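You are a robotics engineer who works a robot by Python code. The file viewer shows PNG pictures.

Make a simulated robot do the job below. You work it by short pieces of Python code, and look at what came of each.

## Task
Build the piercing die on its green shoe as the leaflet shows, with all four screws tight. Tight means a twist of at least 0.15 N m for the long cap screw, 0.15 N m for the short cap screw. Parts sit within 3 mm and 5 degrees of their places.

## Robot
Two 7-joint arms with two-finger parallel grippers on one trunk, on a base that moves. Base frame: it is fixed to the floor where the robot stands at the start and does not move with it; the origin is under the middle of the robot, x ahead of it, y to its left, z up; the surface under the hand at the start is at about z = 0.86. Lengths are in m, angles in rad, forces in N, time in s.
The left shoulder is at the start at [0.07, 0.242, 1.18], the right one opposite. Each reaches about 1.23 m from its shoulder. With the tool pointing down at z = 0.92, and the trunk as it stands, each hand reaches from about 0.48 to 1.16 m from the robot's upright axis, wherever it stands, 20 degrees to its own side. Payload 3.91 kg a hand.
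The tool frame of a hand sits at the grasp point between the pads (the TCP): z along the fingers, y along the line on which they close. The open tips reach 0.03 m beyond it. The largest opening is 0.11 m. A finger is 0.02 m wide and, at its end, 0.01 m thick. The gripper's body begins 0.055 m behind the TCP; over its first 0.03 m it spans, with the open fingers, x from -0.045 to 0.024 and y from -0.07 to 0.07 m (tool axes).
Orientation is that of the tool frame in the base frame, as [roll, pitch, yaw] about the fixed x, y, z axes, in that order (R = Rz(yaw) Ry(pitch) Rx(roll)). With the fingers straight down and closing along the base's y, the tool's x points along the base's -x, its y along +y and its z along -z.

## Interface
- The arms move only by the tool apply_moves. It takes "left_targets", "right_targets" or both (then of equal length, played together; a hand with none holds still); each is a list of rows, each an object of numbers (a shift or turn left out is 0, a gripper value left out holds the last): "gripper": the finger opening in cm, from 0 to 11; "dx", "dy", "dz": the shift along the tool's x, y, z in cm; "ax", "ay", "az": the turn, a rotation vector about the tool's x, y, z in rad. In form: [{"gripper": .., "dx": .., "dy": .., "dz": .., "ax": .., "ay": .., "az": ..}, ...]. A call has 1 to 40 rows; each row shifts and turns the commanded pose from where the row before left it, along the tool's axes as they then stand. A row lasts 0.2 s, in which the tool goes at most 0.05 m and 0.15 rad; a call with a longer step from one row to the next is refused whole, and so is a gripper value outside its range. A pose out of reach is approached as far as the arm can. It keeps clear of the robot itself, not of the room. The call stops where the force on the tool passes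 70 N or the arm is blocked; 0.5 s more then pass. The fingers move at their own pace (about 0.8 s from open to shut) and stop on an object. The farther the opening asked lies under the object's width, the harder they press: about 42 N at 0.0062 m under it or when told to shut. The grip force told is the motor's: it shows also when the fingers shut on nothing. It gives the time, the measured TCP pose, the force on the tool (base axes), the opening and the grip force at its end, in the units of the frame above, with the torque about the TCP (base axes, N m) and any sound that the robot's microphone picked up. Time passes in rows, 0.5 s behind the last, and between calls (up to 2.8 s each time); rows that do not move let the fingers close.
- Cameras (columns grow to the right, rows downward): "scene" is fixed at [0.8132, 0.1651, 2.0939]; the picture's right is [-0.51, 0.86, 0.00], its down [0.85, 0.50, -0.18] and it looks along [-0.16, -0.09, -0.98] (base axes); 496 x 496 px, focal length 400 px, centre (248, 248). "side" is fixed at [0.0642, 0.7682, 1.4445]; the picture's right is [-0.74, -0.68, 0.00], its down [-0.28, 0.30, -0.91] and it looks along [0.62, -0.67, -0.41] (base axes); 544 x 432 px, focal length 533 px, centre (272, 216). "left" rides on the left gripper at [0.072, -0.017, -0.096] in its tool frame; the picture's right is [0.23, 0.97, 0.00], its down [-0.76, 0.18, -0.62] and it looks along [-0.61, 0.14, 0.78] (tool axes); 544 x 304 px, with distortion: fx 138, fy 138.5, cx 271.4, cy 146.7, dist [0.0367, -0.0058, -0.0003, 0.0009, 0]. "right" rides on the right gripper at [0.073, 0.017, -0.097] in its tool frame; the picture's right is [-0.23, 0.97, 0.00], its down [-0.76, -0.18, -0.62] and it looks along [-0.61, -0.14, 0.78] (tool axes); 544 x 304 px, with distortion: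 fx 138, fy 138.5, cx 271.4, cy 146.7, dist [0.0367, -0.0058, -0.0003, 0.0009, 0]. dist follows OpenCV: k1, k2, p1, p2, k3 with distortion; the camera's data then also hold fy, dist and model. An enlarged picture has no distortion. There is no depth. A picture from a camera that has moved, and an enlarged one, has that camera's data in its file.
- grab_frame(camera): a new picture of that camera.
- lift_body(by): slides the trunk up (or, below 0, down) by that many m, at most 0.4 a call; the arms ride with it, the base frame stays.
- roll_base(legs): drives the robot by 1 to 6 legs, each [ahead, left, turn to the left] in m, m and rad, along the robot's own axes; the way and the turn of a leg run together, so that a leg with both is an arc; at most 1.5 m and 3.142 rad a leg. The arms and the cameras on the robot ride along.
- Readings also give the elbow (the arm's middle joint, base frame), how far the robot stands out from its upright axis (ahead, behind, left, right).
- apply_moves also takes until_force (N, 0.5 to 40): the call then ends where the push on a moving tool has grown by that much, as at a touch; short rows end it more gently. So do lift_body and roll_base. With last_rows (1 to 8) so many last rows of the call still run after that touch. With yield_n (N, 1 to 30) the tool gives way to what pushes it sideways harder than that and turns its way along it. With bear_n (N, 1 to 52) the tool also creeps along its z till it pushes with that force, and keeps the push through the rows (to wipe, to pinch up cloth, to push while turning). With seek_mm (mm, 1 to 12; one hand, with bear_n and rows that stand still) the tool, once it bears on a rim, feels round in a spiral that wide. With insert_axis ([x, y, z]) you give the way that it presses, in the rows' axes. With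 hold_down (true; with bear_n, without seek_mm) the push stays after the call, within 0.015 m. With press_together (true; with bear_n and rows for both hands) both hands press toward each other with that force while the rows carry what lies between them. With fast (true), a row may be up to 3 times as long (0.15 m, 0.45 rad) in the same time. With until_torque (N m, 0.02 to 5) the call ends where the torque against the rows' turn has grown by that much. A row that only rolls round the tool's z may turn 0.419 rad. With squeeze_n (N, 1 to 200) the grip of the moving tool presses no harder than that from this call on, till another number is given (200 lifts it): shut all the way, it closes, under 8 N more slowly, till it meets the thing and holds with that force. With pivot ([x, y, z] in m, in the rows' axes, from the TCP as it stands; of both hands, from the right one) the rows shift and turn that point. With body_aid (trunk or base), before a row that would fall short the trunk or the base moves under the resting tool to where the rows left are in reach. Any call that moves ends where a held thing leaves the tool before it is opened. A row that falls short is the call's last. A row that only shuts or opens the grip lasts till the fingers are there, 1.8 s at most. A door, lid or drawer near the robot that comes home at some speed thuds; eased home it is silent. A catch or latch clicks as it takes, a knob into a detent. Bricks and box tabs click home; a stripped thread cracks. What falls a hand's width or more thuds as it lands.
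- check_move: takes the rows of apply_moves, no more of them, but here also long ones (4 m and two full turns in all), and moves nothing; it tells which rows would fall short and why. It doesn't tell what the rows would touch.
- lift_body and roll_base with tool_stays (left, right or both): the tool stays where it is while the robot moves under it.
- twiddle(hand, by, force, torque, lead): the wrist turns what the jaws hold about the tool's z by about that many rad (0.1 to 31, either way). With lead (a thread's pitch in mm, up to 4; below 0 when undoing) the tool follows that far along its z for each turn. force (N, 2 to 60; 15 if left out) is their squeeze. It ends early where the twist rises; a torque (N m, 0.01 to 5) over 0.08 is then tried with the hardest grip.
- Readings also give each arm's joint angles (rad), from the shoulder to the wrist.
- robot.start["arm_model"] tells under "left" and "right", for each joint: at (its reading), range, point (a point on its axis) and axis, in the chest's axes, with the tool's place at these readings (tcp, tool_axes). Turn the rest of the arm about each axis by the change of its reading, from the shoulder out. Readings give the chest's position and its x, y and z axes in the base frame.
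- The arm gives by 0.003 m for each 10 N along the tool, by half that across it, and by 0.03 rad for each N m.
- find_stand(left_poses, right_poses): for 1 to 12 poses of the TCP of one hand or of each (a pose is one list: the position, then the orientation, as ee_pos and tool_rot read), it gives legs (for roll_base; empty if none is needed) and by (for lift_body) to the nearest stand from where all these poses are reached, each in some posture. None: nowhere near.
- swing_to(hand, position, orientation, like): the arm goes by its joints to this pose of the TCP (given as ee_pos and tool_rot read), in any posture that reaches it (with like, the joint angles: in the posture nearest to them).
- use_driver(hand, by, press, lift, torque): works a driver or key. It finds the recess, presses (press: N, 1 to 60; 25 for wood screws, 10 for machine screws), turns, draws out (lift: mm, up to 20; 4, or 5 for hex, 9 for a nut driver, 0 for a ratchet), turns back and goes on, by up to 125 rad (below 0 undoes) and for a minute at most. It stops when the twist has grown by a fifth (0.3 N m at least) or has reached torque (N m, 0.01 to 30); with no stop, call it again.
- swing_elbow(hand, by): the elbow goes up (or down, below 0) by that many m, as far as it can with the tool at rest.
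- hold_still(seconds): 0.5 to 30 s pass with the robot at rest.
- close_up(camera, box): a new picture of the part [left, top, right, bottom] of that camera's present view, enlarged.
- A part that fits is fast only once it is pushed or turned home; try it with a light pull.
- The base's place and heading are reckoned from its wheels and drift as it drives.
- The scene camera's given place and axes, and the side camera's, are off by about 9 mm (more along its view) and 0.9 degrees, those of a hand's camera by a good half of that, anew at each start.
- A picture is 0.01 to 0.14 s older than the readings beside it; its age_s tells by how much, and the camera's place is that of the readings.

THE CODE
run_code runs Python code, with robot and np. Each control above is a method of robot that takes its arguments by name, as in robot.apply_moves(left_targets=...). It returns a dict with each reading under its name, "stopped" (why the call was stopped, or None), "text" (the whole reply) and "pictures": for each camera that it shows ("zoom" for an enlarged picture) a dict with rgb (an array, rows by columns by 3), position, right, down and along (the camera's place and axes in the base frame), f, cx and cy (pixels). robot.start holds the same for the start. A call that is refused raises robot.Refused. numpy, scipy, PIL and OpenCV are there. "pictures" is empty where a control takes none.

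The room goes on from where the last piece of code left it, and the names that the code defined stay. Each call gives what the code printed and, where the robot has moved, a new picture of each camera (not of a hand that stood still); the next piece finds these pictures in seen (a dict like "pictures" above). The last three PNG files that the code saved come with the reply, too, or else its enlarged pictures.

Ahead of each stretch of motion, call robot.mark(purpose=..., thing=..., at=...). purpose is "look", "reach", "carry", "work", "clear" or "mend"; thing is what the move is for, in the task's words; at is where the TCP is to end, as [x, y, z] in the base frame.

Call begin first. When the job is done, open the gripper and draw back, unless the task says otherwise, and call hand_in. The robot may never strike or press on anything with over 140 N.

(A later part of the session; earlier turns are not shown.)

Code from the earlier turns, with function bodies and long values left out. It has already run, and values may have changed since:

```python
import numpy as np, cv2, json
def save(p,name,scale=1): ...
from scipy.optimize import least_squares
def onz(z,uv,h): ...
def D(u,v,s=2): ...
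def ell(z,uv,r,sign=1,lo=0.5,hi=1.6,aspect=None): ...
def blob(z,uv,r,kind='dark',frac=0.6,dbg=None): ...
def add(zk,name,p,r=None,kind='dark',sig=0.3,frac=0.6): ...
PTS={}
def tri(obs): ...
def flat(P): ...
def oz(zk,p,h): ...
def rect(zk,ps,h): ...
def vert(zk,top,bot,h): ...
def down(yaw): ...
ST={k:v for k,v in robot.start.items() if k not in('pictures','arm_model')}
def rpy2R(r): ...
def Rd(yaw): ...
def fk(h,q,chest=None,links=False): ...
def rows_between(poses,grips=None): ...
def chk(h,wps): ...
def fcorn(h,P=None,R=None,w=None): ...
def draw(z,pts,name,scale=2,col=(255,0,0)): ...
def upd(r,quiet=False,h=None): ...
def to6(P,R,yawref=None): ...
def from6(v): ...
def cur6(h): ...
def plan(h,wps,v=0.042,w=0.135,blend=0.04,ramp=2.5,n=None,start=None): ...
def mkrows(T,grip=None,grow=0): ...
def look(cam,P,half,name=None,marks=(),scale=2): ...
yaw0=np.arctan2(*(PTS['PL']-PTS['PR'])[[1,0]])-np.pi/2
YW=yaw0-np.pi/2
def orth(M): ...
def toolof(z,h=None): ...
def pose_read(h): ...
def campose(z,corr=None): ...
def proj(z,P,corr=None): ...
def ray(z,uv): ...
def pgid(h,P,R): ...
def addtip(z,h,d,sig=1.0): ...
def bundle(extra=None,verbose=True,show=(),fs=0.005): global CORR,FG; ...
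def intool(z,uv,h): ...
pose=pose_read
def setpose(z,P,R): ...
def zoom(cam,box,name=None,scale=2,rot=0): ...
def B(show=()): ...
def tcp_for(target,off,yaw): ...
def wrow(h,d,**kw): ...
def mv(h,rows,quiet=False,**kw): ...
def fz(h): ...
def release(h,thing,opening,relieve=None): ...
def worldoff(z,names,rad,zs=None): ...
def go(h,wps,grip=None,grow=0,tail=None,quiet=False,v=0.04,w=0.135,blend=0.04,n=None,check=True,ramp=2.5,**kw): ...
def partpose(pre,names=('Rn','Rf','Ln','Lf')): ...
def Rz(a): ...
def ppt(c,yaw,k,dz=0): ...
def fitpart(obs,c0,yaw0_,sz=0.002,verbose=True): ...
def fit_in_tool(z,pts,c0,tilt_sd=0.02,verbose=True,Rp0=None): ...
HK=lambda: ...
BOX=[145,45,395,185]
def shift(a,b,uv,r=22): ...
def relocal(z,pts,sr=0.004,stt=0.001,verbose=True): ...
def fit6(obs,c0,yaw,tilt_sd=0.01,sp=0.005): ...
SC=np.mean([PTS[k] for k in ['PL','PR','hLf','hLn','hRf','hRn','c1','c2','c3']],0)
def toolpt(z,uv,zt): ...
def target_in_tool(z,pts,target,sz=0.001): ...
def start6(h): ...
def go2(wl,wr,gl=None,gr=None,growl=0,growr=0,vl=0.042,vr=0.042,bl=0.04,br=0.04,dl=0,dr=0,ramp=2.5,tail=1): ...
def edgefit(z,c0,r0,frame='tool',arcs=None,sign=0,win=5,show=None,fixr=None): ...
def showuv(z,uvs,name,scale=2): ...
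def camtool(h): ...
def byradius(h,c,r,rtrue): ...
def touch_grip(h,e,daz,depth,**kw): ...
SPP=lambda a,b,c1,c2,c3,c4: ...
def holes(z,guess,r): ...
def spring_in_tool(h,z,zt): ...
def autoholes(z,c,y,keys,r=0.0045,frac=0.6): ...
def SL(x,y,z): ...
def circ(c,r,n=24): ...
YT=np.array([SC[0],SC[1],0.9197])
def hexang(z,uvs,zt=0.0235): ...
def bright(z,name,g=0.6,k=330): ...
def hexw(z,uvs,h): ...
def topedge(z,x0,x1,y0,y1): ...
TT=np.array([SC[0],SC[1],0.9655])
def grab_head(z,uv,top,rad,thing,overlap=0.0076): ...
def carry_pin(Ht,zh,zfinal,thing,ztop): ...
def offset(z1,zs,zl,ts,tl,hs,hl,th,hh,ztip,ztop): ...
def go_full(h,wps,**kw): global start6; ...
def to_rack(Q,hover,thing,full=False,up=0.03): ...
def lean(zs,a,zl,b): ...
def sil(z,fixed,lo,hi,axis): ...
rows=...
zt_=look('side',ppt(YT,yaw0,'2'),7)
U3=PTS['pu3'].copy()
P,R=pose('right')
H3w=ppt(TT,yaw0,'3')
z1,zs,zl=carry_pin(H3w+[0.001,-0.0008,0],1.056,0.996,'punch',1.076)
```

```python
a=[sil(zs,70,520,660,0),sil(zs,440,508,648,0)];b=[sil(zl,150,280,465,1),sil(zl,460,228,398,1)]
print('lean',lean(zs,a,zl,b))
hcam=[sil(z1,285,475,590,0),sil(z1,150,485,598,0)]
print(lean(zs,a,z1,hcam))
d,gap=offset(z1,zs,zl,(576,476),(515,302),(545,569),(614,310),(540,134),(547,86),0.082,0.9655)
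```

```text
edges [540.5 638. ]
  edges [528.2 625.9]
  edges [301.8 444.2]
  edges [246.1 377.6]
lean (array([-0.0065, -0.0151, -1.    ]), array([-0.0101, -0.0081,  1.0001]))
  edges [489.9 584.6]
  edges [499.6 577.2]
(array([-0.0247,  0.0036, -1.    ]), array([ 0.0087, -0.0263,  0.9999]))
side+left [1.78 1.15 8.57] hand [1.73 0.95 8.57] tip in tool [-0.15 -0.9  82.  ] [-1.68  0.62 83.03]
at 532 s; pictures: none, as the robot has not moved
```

```python
ax_=np.array([-0.007,-0.010])
rows=[dict(dx=0.178,dy=0.10,dz=0.2,ax=-0.016,ay=-0.006),dict(dz=0.2),dict(dz=0.25),dict(dz=0.3),dict(dz=0.4)]+[dict(dz=0.48,dx=0.48*ax_[0],dy=0.48*ax_[1])]*11
r=mv('right',rows,until_force=8,pivot=[0,0,0.082])
zs=look('side',TT+[0,0,-0.015],45,'b.png')
zt_=look('side',ppt(YT,yaw0,'2'),7);bright(zt_,'a.png',0.7)
```

```text
t: 535.6 | right_ee_pos: [0.5488, 0.0652, 0.9957] | right_tool_rot: [3.126, 0.009, 1.403] | right_contact_force: [-1.0, -1.6, 1.7] | right_moment: [-0.04, 0.09, -0.02] | right_gripper_width: 0.0122 | right_grip_force: 41.4 | right joints allow a turn about the tool's z of: [2.618, -3.316] | stopped in row 16 (right hand): the force on the tool changed by as much as was asked; the commanded pose now lies on the row's line, as far along as the tool got
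at 536 s; pictures: scene, right, side, b.png, a.png
```

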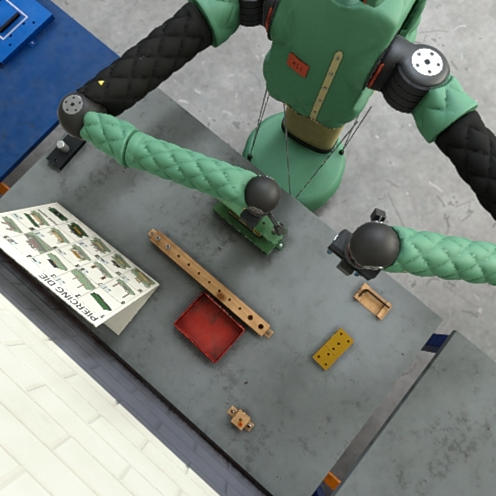

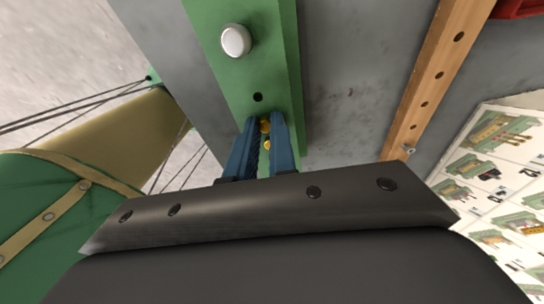

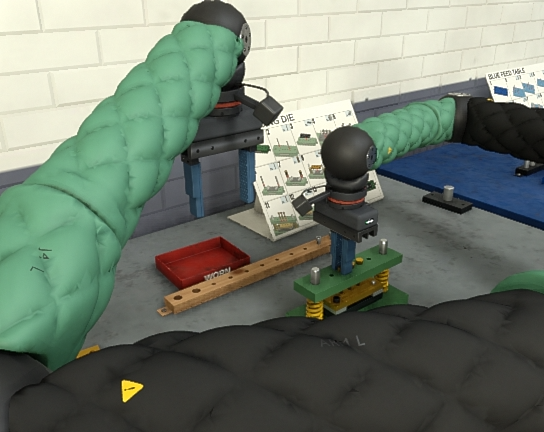

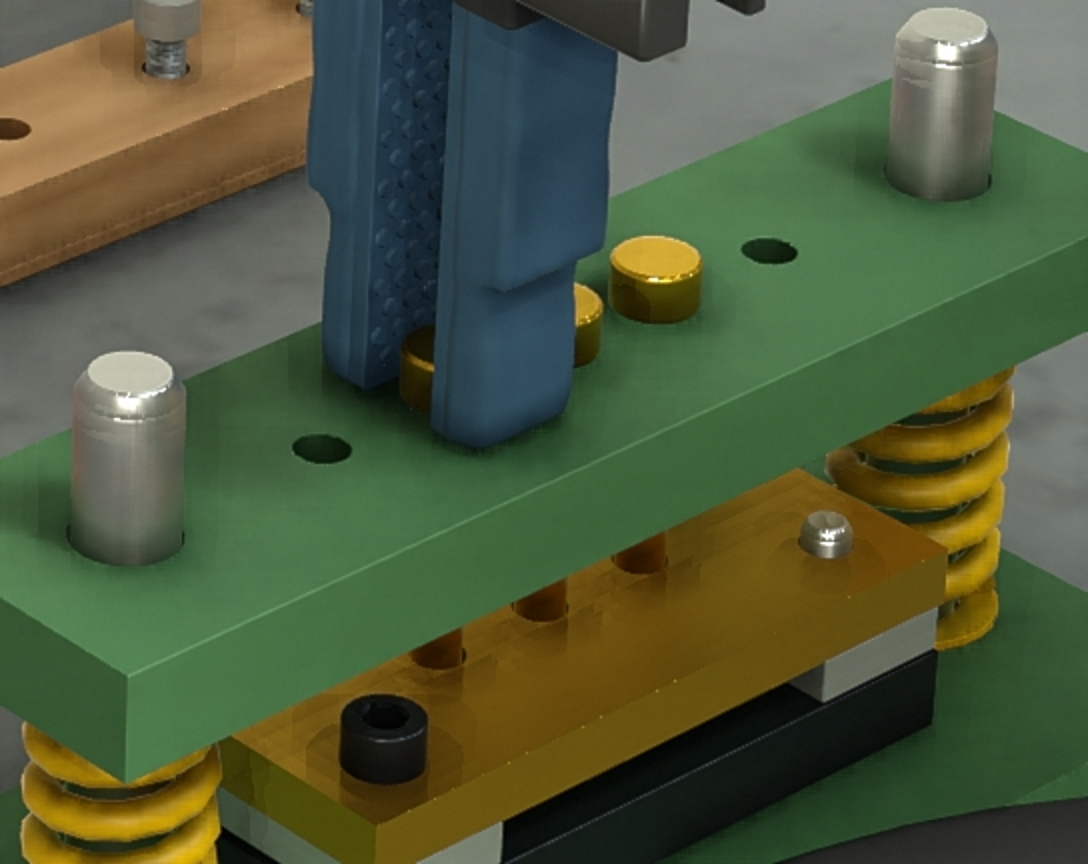

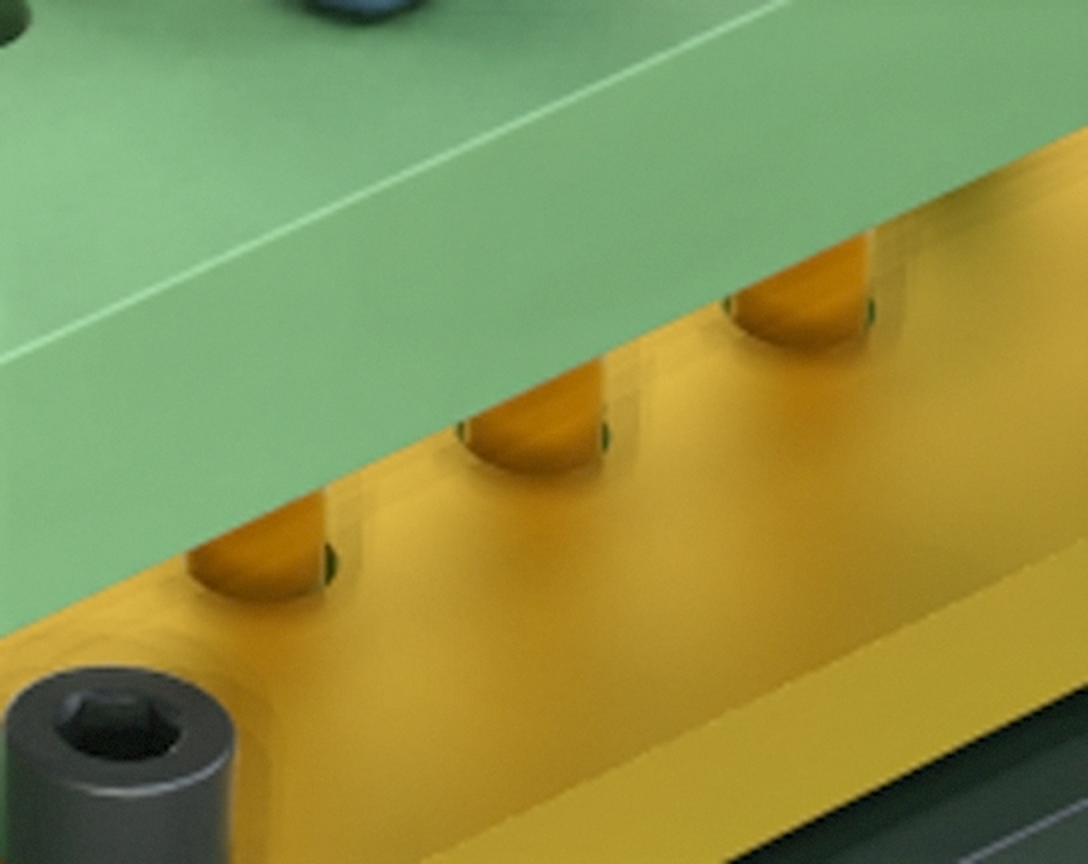

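```python
SHc=(PTS['shN']+PTS['shF'])/2
za=look('side',SHc+[0,0,0.01],32,'a.png',marks=[PTS['shN'],PTS['shF'],PTS['shk']])
zb=look('scene',SHc+[0,0,0.01],28,'b.png',marks=[PTS['shN'],PTS['shF'],PTS['shk']])
zc=zoom('scene',[40,200,130,300]);save(np.ascontiguousarray(np.rot90(zc['rgb'],2)),'c.png',2)
```

```text
at 536 s; pictures: a.png, b.png, c.png
```

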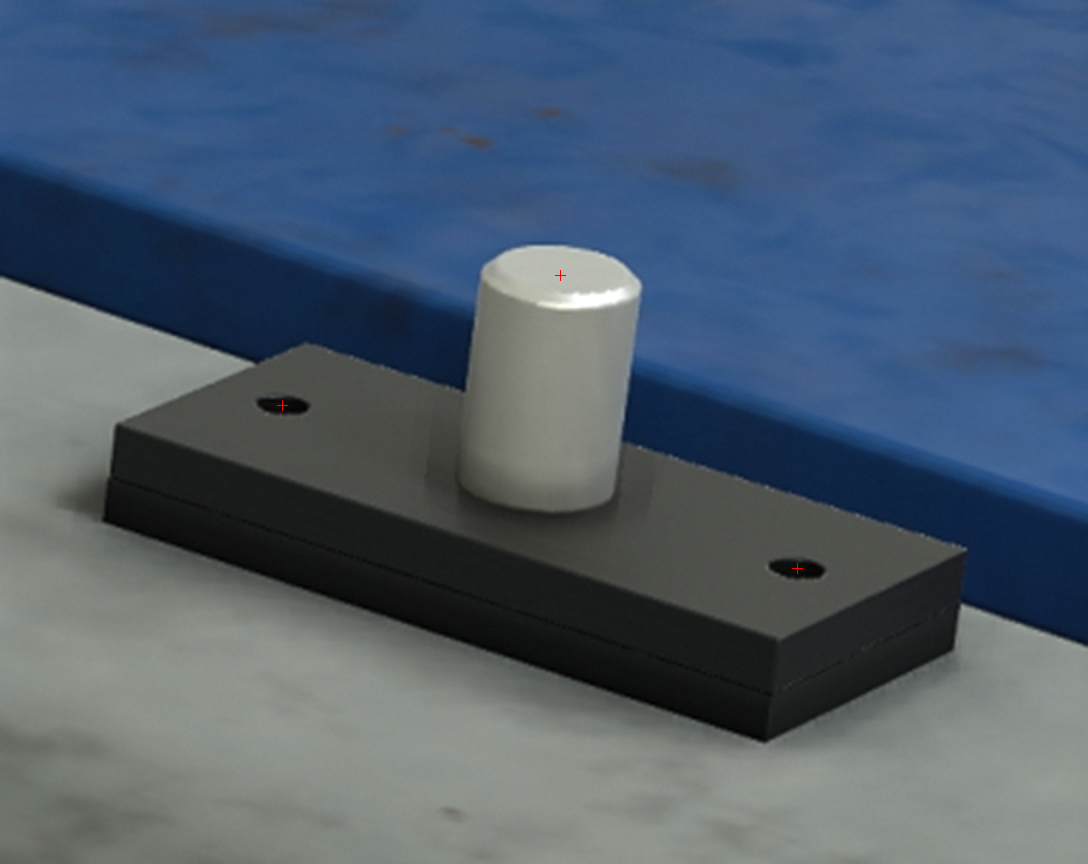

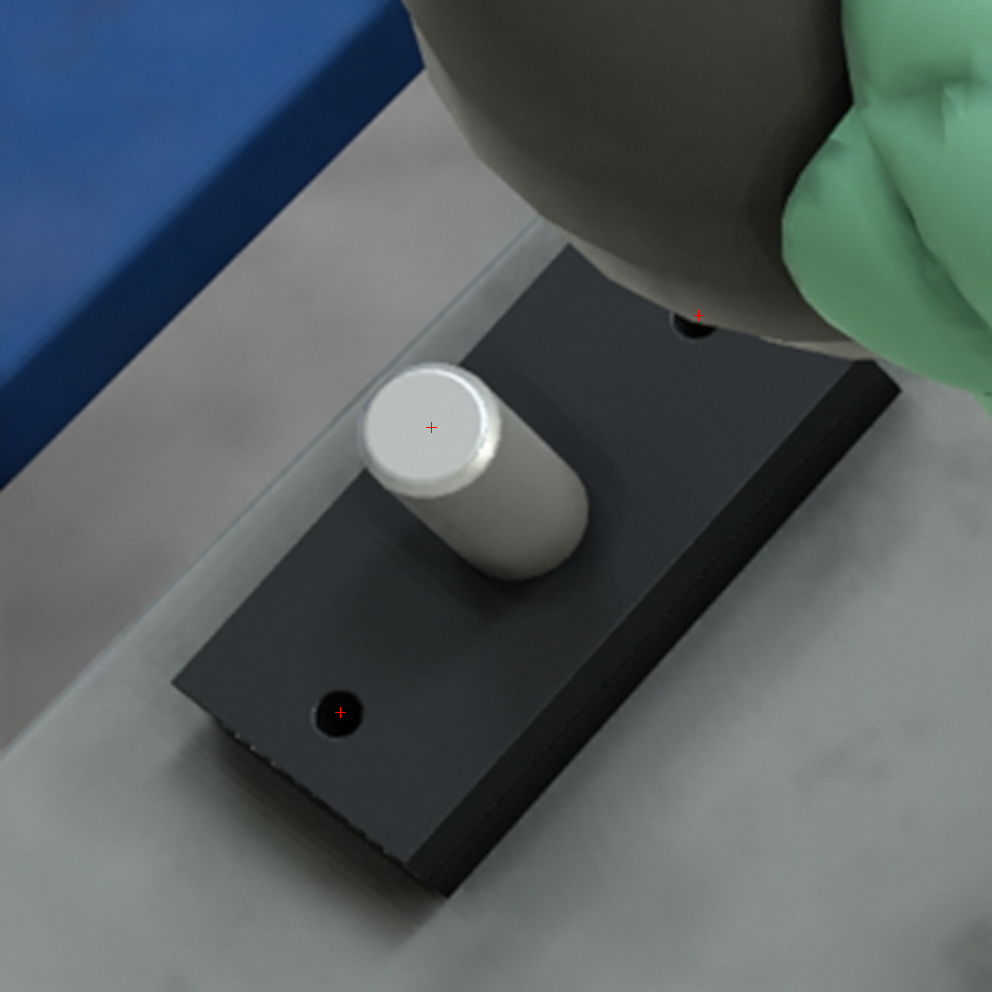

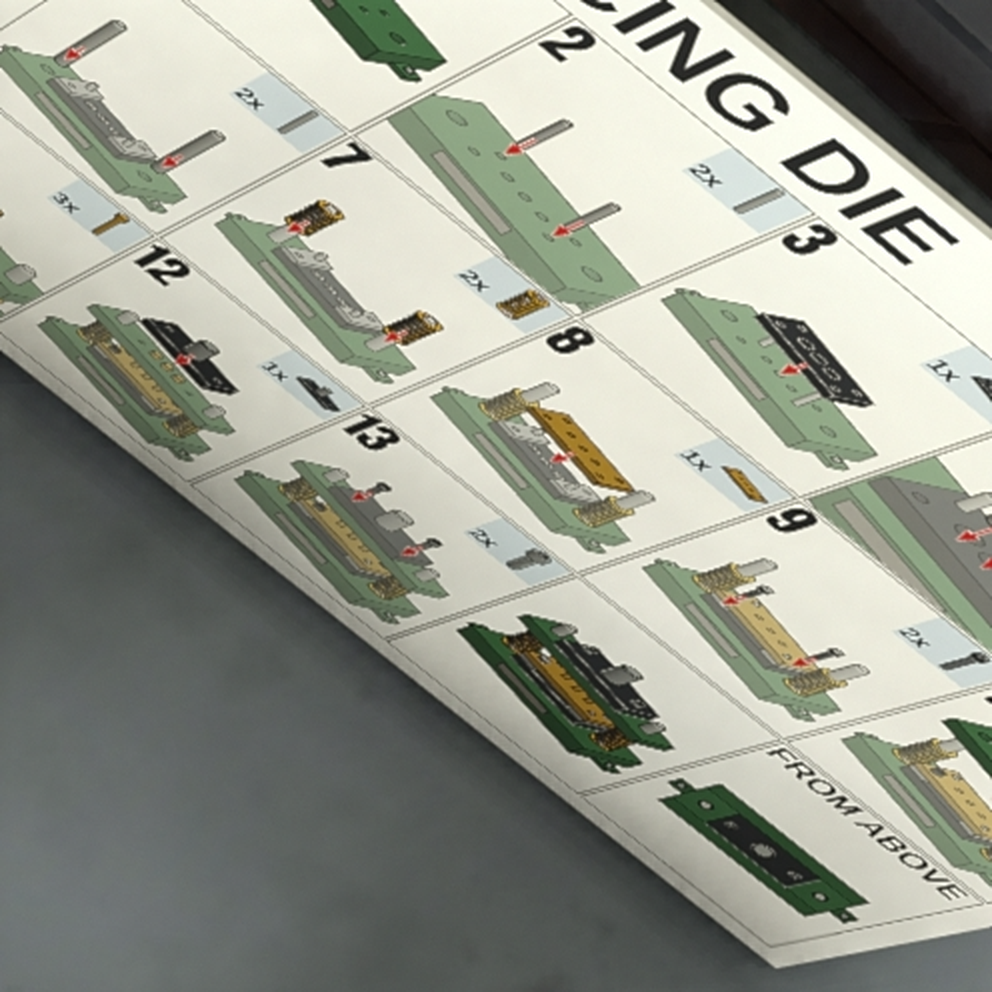

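```python
release('right','punch',2.2)
SHK=np.array([SHc[0],SHc[1],0.9145]);dv=PTS['shF']-PTS['shN'];YS=float(np.arctan2(dv[1],dv[0]));print(YS)
robot.mark(purpose='reach',thing='black shank plate',at=[float(SHK[0]),float(SHK[1]),0.914])
P,R=pose('right')
r=go_full('right',[[P[0]+0.003,P[1],1.065,YW],[0.60,-0.25,1.055,-0.9],[SHK[0],SHK[1]+0.015,1.005,YS],[SHK[0],SHK[1],0.954,YS]],grip=4.2,grow=6,v=0.04,blend=[0.035,0.1,0.04],ramp=3,tail=[{}])
print(ST['right_elbow'])
z1=zoom('right',BOX,'a.png')
zs=look('side',SHc+[0,0,0.02],32,'b.png',marks=list(fcorn('right').values()))
zt_=look('side',TT+[0,0,-0.015],45,'c.png')
```

```text
-0.11800001148302516
t: 542.0 | right_ee_pos: [0.6456, -0.5803, 0.9537] | right_tool_rot: [-3.141, -0.001, 3.019] | right_contact_force: [0.2, -0.1, -0.3] | right_moment: [0.01, 0.0, 0.0] | right_gripper_width: 0.0424 | right_grip_force: 0.1 | right joints allow a turn about the tool's z of: [5.411, -0.349]
  rows 22 err [-2.2 -0.4 -0.3 -4.6 -0.6  1. ]
[0.1787, -0.7754, 1.1648]
at 542 s; pictures: scene, right, side, a.png, b.png, c.png
```

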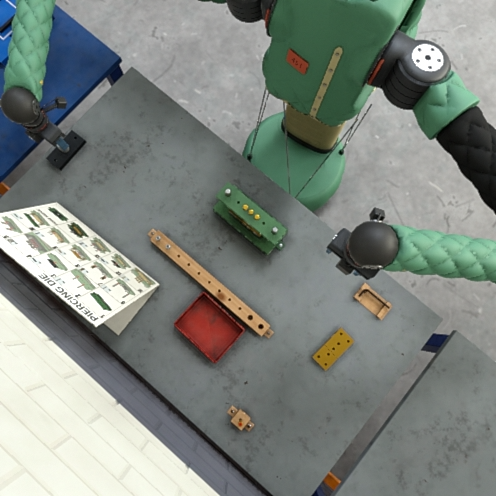

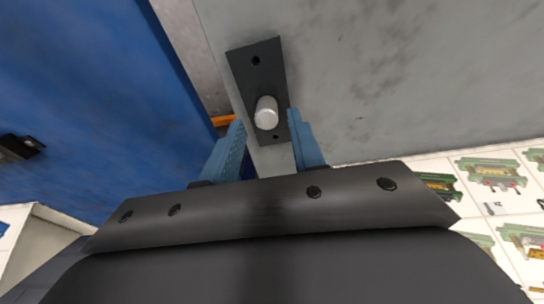

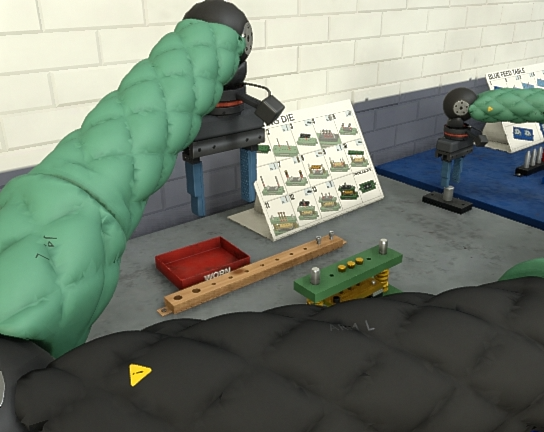

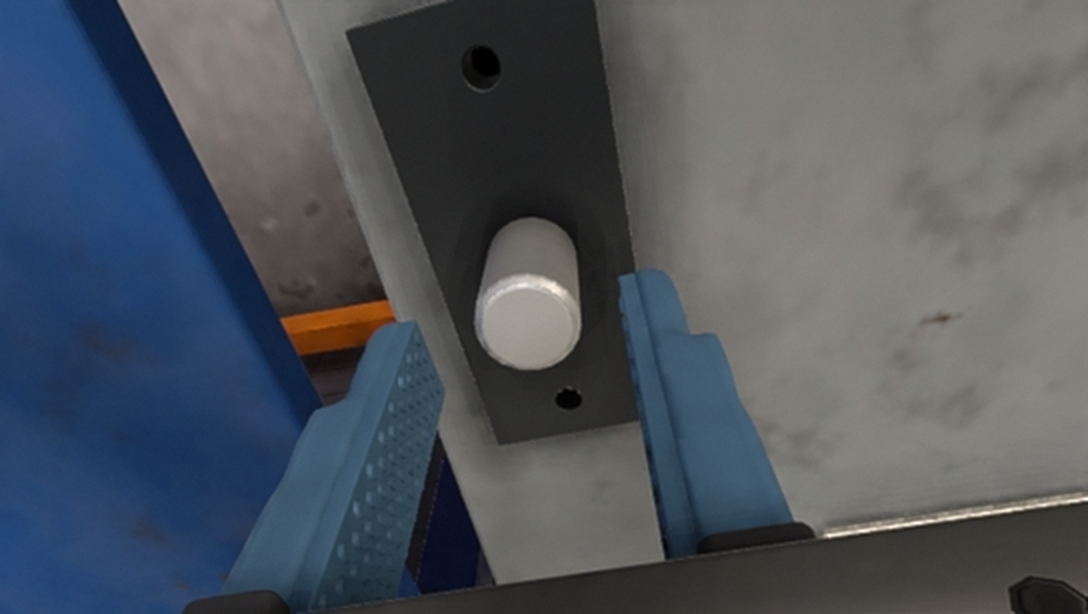

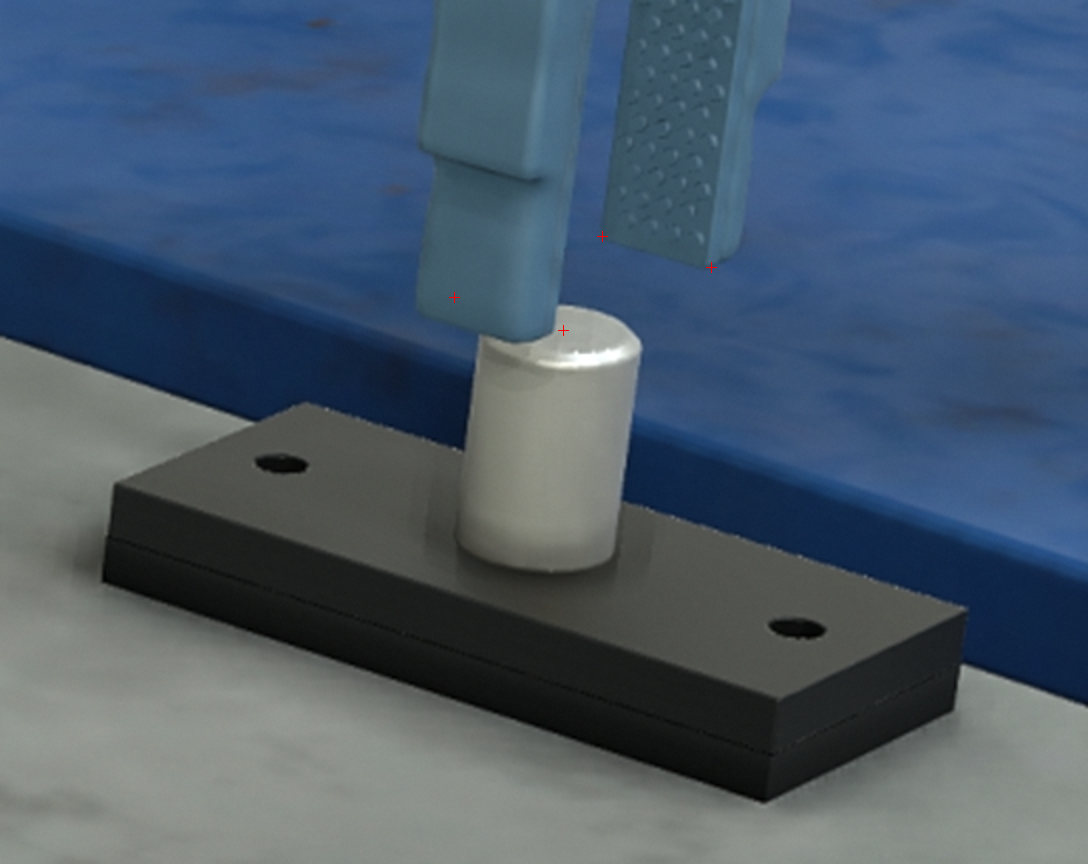

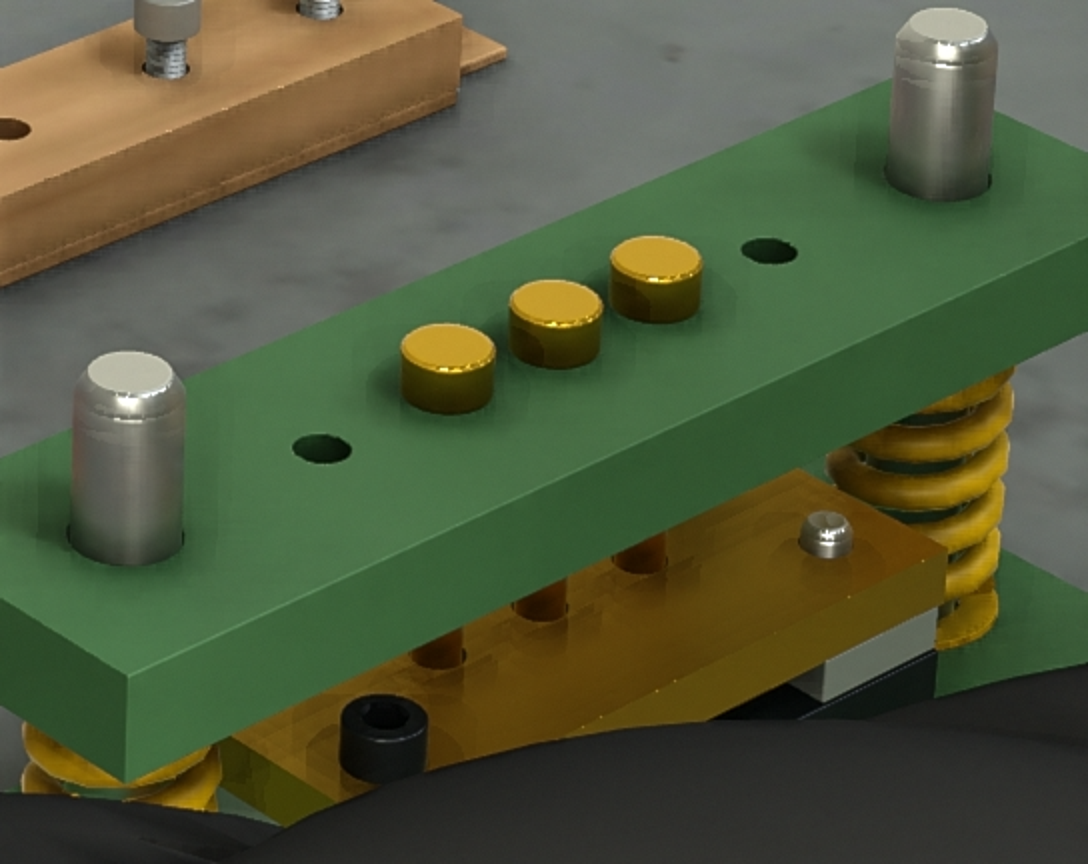

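```python
P,R=pose('right');zt=P[2]-0.8776
hs_=holes(z1,[(481,67),(568,398)],[11,7]);print(hs_)
A=toolpt(z1,D(*hs_[0]),zt);B=toolpt(z1,D(*hs_[1]),zt);print(A*1000,B*1000,np.linalg.norm(A-B))
k_=0.096/np.linalg.norm(A-B);zt2=(zt+0.097)*k_-0.097;print('z by size',zt2,zt)
e=(A+B)/2;daz=float(np.arctan2(A[1]-B[1],A[0]-B[0]));print(e*1000,daz,'shank top',toolpt(z1,D(528,328),P[2]-0.9145)*1000)
assert np.abs(e[:2]).max()<0.005
ex,ey=e[0]*100,e[1]*100
rows=[dict(dx=ex*0.6,dy=ey*0.6,dz=0.5,az=daz),dict(dx=ex*0.4,dy=ey*0.4,dz=1.2),dict(dz=1.4),dict(dz=0.8,gripper=3.4),dict(gripper=0)]
r=mv('right',rows)
z0=zoom('right',BOX,'a.png')
```

```text
[array([481.0908,  66.4244]), array([568.7067, 399.5284])]
[46.417 -0.491 76.1  ] [-49.5403  -0.0957  76.1   ] 0.09595803623930255
z by size 0.07617569899574239 0.07609999999999995
[-1.5617 -0.2934 76.1   ] -0.004119909751730976 shank top [-2.0475 -0.4561 39.2   ]
t: 543.7 | right_ee_pos: [0.6484, -0.5824, 0.9163] | right_tool_rot: [3.14, -0.006, 3.026] | right_contact_force: [0.6, -0.9, -0.4] | right_moment: [0.21, -0.03, -0.03] | right_gripper_width: 0.0249 | right_grip_force: 41.5 | right joints allow a turn about the tool's z of: [5.411, -0.349]
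at 544 s; pictures: scene, right, side, a.png
```

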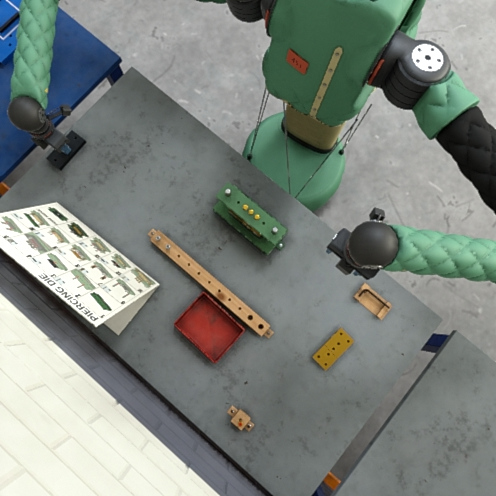

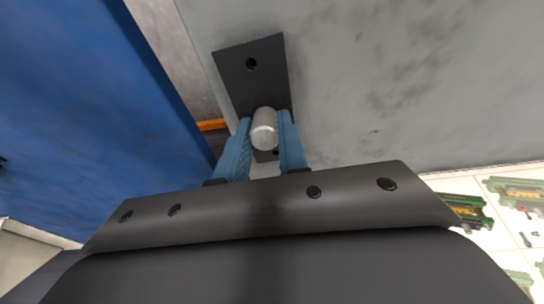

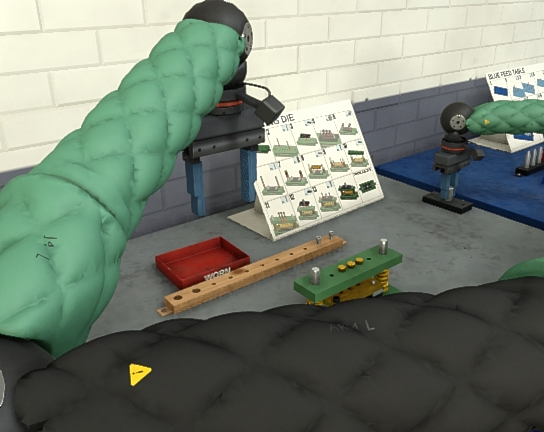

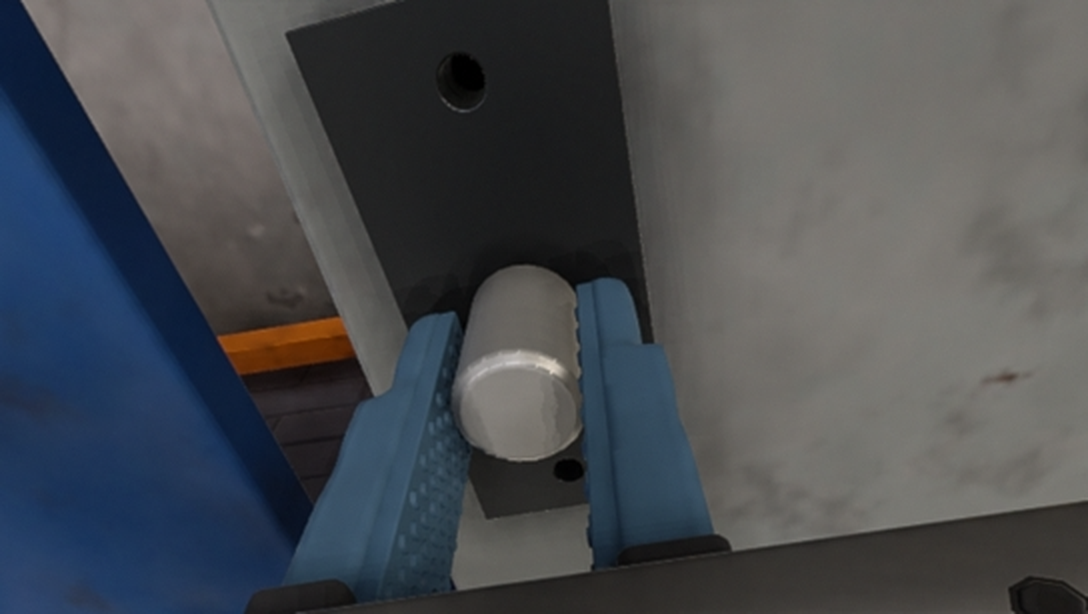

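```python
P,R=pose('right')
robot.mark(purpose='carry',thing='black shank plate',at=[float(TT[0]),float(TT[1]),1.022])
W=[[P[0]-0.002,P[1]+0.01,0.985,YS],[0.575,-0.22,1.08,YW+0.35],[TT[0],TT[1],1.08,YW],[TT[0],TT[1],1.036,YW]]
r=go('right',W,v=0.024,ramp=4,blend=[0.05,0.1,0.03],tail=[{}])
z1=zoom('right',BOX,'a.png')
zs=look('side',TT+[0,0,0.015],50,'b.png')
zl=look('left',TT+[0,0,0.02],62,'c.png')
```

```text
t: 550.9 | right_ee_pos: [0.5435, 0.0477, 1.0349] | right_tool_rot: [3.138, 0.004, 1.403] | right_contact_force: [0.1, -0.4, -7.8] | right_moment: [-0.04, 0.01, -0.05] | right_gripper_width: 0.0245 | right_grip_force: 42.0 | right joints allow a turn about the tool's z of: [2.618, -3.316]
  rows 35 err [-0.3  4.4 -1.1  1.   3.6 -4. ]
at 551 s; pictures: scene, right, left, side, a.png, b.png, c.png
```

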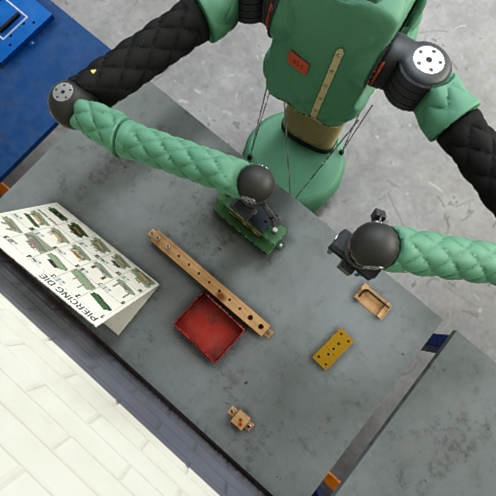

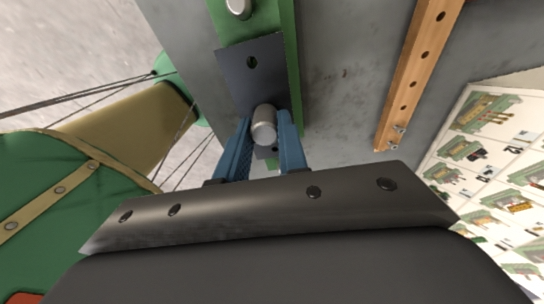

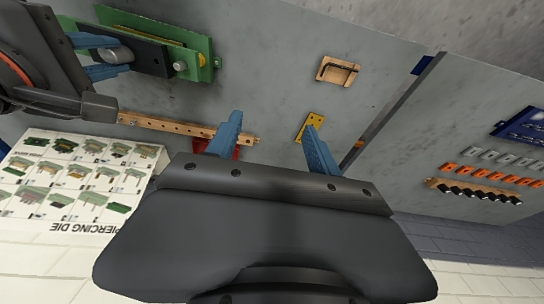

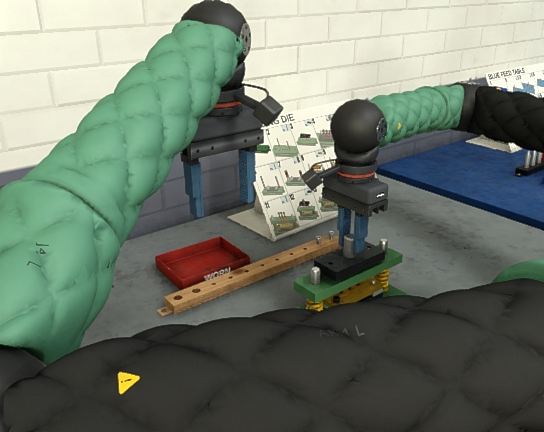

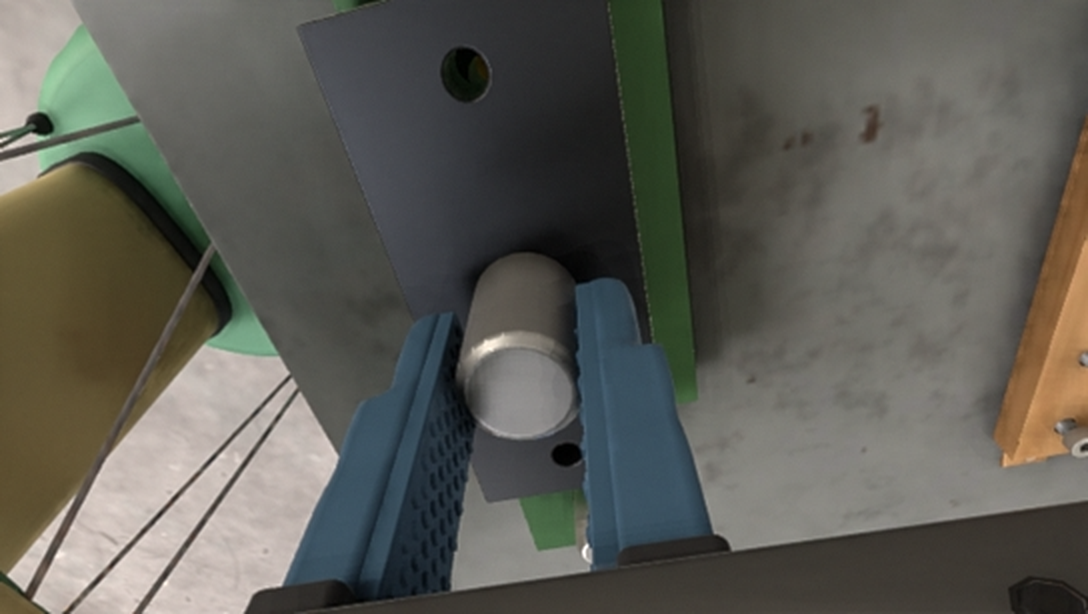

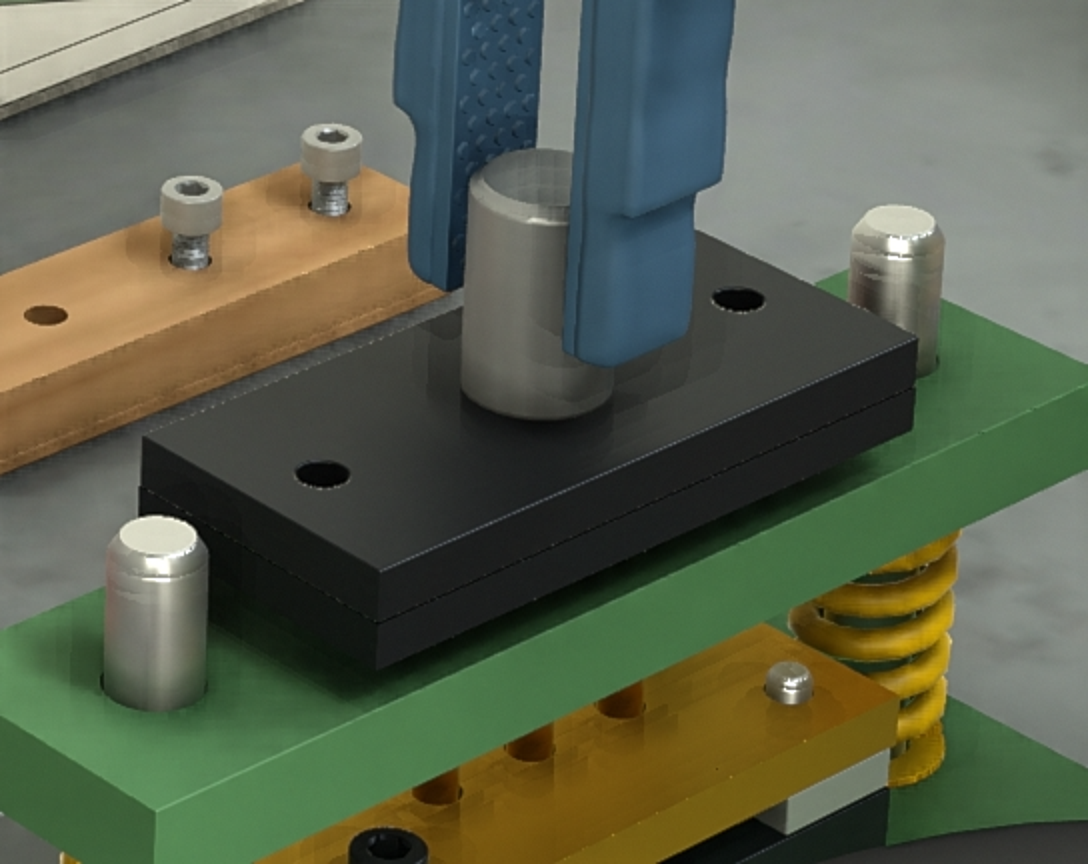

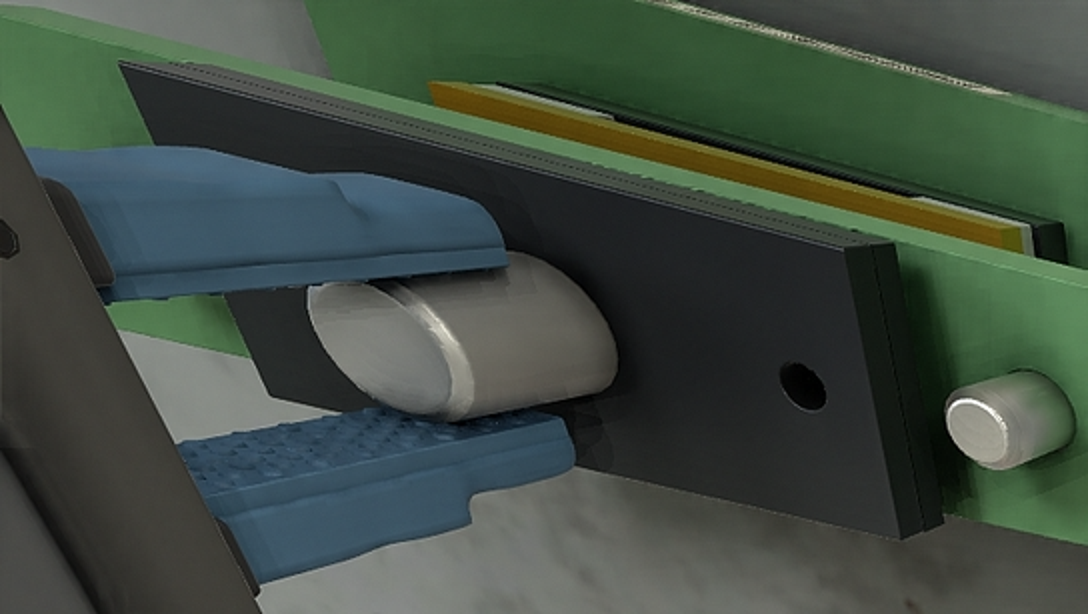

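```python
P,R=pose('right')
hx,hy=0.028,0.0618
sd={'SL':(322,474),'SR':(738,299),(-hx,hy):(380,571),(hx,hy):(143,437),(-hx,-hy):(918,339)}
ld={'SL':(803,386),(-hx,hy):(845,250),(hx,hy):(902,540),(-hx,-hy):(119,62),(hx,-hy):(270,395)}
zs_=look('side',TT+[0,0,0.015],50)
PLt=onz(zs,D(159,535),0.9924);PRt=onz(zs,D(900,221),0.9924)
print('pillars',np.round(Rz(yaw0).T@(PLt-SC)*1000,1),np.round(Rz(yaw0).T@(PRt-SC)*1000,1))
zl2=relocal(zl,[(PLt,(976,427))],sr=0.004,stt=0.001)
x=fit6([(zs,sd),(zl2,ld)],TT+[0,0,0.026],yaw0,tilt_sd=0.02)
print('rel',np.round(Rz(yaw0).T@(x[:3]-TT)*1000,2),x[3]-yaw0,x[4:])
rd={'SL':(466,74),'SR':(566,454),(-hx,hy):(297,25),(-hx,-hy):(486,502)}
cS,RS=fit_in_tool(z1,rd,np.array([0,0,0.043]),tilt_sd=0.02)
z4=zoom('right',[195,0,315,68])
z5=zoom('right',[232,51,272,73]);bright(z5,'b.png')
draw(z4,circ(PLt,0.0061,16)+[SL(0.028,y,0.9655) for y in np.linspace(0.03,0.11,9)]+[SL(-0.028,y,0.9655) for y in np.linspace(0.07,0.11,5)],'a.png',2)
print('by hand',np.round(Rz(yaw0).T@(P+R@cS-TT)*1000,2))
```

```text
pillars [ -0.2  86.7 104.9] [  0.7 -86.2 104.9]
relocal left [-0.95  2.19  0.6   0.33  0.07  0.26] res [0.1]
fit6 [ 0.5449  0.0463  0.9902 -0.174  -0.004  -0.0049] sd [0.1 0.2 0.1 1.  1.4 3. ] res [1.  1.4 1.  1.9 0.3 0.5 1.5 1.1 1.3 1.4]
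rel [ 0.52  3.06 24.65] -0.005202297318876226 [-0.004  -0.0049]
in tool [  1.25  -0.21  45.77 -11.83  -5.29  11.2 ] res [0.2 0.2 0.2 0.3]
by hand [-1.12  5.31 23.63]
at 551 s; pictures: b.png, a.png
```

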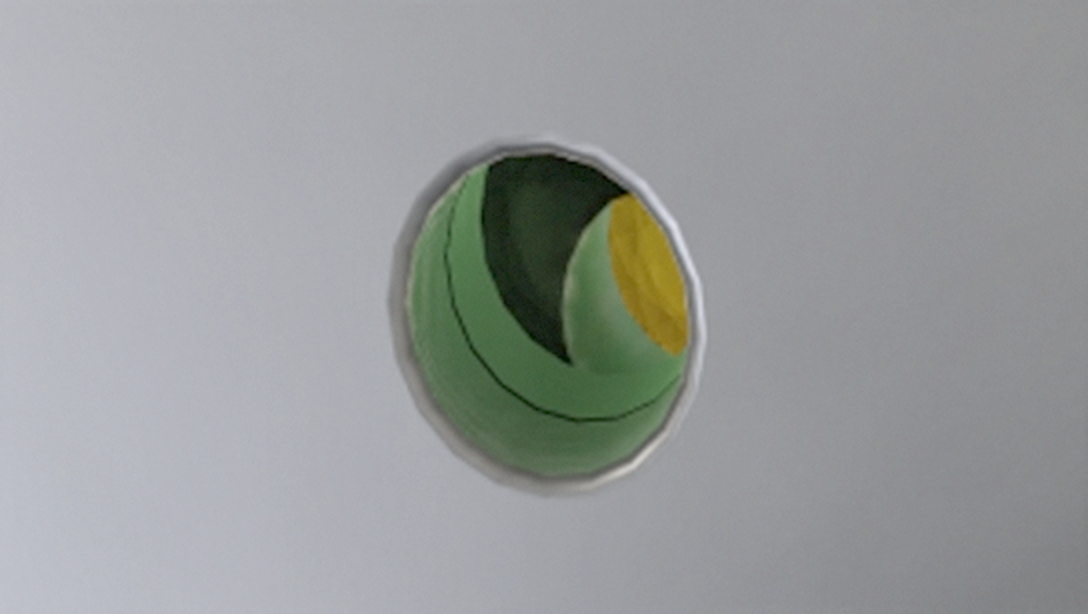

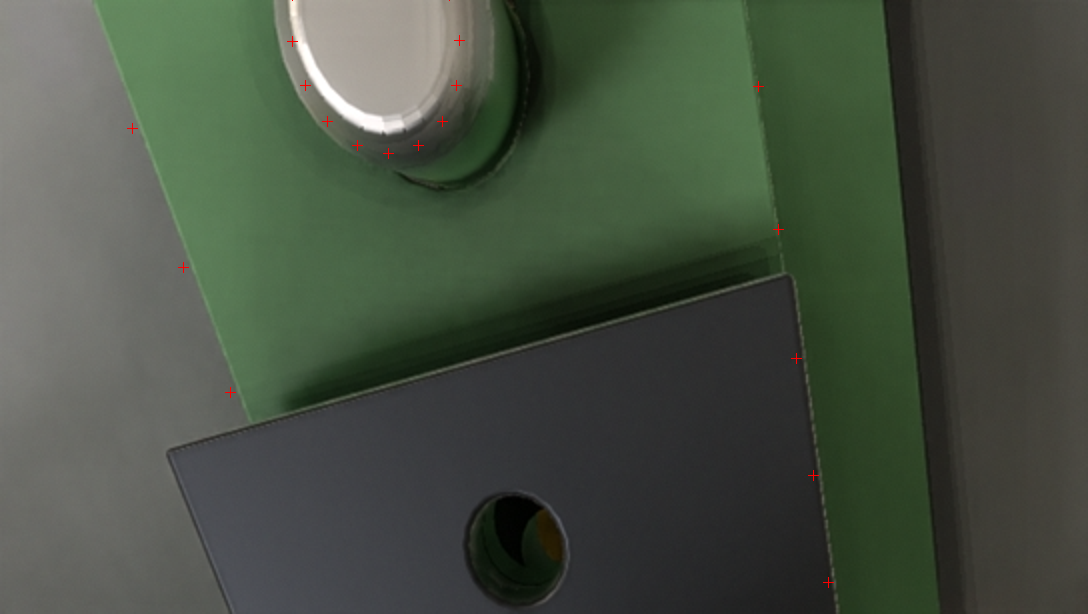

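```python
def fitc(z,uvs,zt,r):
    Q=np.array([toolpt(z,D(*u),zt)[:2] for u in uvs]);s=least_squares(lambda x:(np.linalg.norm(Q-x,axis=1)-r)*1e3,Q.mean(0)+[0.001,0.002],x_scale=0.001);return np.round(s.x*1000,2),np.round(s.fun,2)
for z0_ in (0.0445,0.0458):
    print('shoe hole',fitc(z5,[(630,193),(600,205),(578,235),(566,275),(564,320),(572,360)],z0_+0.0247,0.0044))
    print('plate bottom',fitc(z5,[(487,170),(481,215),(487,265),(507,310),(540,345),(572,364),(615,375)],z0_+0.018,0.0044))
    print('plate mid',fitc(z5,[(458,195),(445,255),(455,310),(490,378),(540,410),(585,421),(640,408),(675,380)],z0_+0.010,0.0044))
    print('plate top',fitc(z5,[(408,290),(430,210),(490,160),(540,152),(600,168),(660,225),(690,320),(675,400),(630,455),(560,477),(490,455),(435,390)],z0_,0.0044))
print('plate yaw by hand',np.arctan2((R@RS)[1,0],(R@RS)[0,0])-yaw0)
print('side only',[np.round(Rz(yaw0).T@(onz(zs,D(*sd[k]),0.9902)-ppt(TT,yaw0,k))*1000,2) for k in ('SL','SR')])
zz=zt_
for (_,k,u) in autoholes(zz,TT,yaw0,['SR','SL']): print('top shoe',k,np.round(Rz(yaw0).T@(onz(zz,u,0.9655)-ppt(TT,yaw0,k))*1000,2))
```

```text
shoe hole (array([45.29,  1.43]), array([-0.15,  0.1 ,  0.09,  0.  , -0.04, -0.04]))
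plate bottom (array([49.3 ,  0.55]), array([-0.04, -0.03,  0.03,  0.06, -0.  , -0.04, -0.02]))
plate mid (array([49.28,  0.36]), array([-0.14, -0.03, -0.03,  0.12,  0.  , -0.  , -0.06, -0.11]))
plate top (array([49.3 ,  0.47]), array([-0.12, -0.06, -0.11, -0.14, -0.13, -0.13, -0.14, -0.13, -0.12, -0.11, -0.12, -0.24]))
shoe hole (array([45.16,  1.24]), array([-0.15,  0.1 ,  0.08, -0.  , -0.04, -0.03]))
plate bottom (array([49.15,  0.33]), array([-0.03, -0.02,  0.03,  0.05, -0.01, -0.04, -0.01]))
plate mid (array([49.11,  0.13]), array([-0.11, -0.02, -0.04,  0.11, -0.01, -0.  , -0.05, -0.08]))
plate top (array([49.15,  0.27]), array([-0.08, -0.02, -0.07, -0.11, -0.09, -0.1 , -0.1 , -0.09, -0.08, -0.06, -0.08, -0.2 ]))
plate yaw by hand -0.010123735107487541
side only [array([ 0.88,  2.67, 24.7 ]), array([ 0.99,  2.  , 24.7 ])]
top shoe SR [0.45 0.41 0.  ]
top shoe SL [-0.01  0.1   0.  ]
at 551 s; pictures: none, as the robot has not moved
```

```python
rows=[dict(dx=-0.2,dy=0.065,dz=-0.08,az=-0.005),dict(dx=-0.18,dy=0.06,az=-0.005),{},dict(dz=0.15)]+[dict(dz=0.2)]*7
r=mv('right',rows,until_force=8)
z1=zoom('right',BOX)
z5=zoom('right',[232,51,272,73]);bright(z5,'a.png')
zs=look('side',TT+[0,0,0.015],50,'b.png')
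```

```text
t: 553.3 | right_ee_pos: [0.5452, 0.0437, 1.0277] | right_tool_rot: [3.139, 0.002, 1.415] | right_contact_force: [-1.1, -2.5, -7.8] | right_moment: [0.01, -0.02, 0.05] | right_gripper_width: 0.0245 | right_grip_force: 41.9 | right joints allow a turn about the tool's z of: [2.618, -3.142] | stopped in row 9 (right hand): the force on the tool changed by as much as was asked; the commanded pose now lies on the row's line, as far along as the tool got
at 553 s; pictures: scene, right, side, a.png, b.png
```

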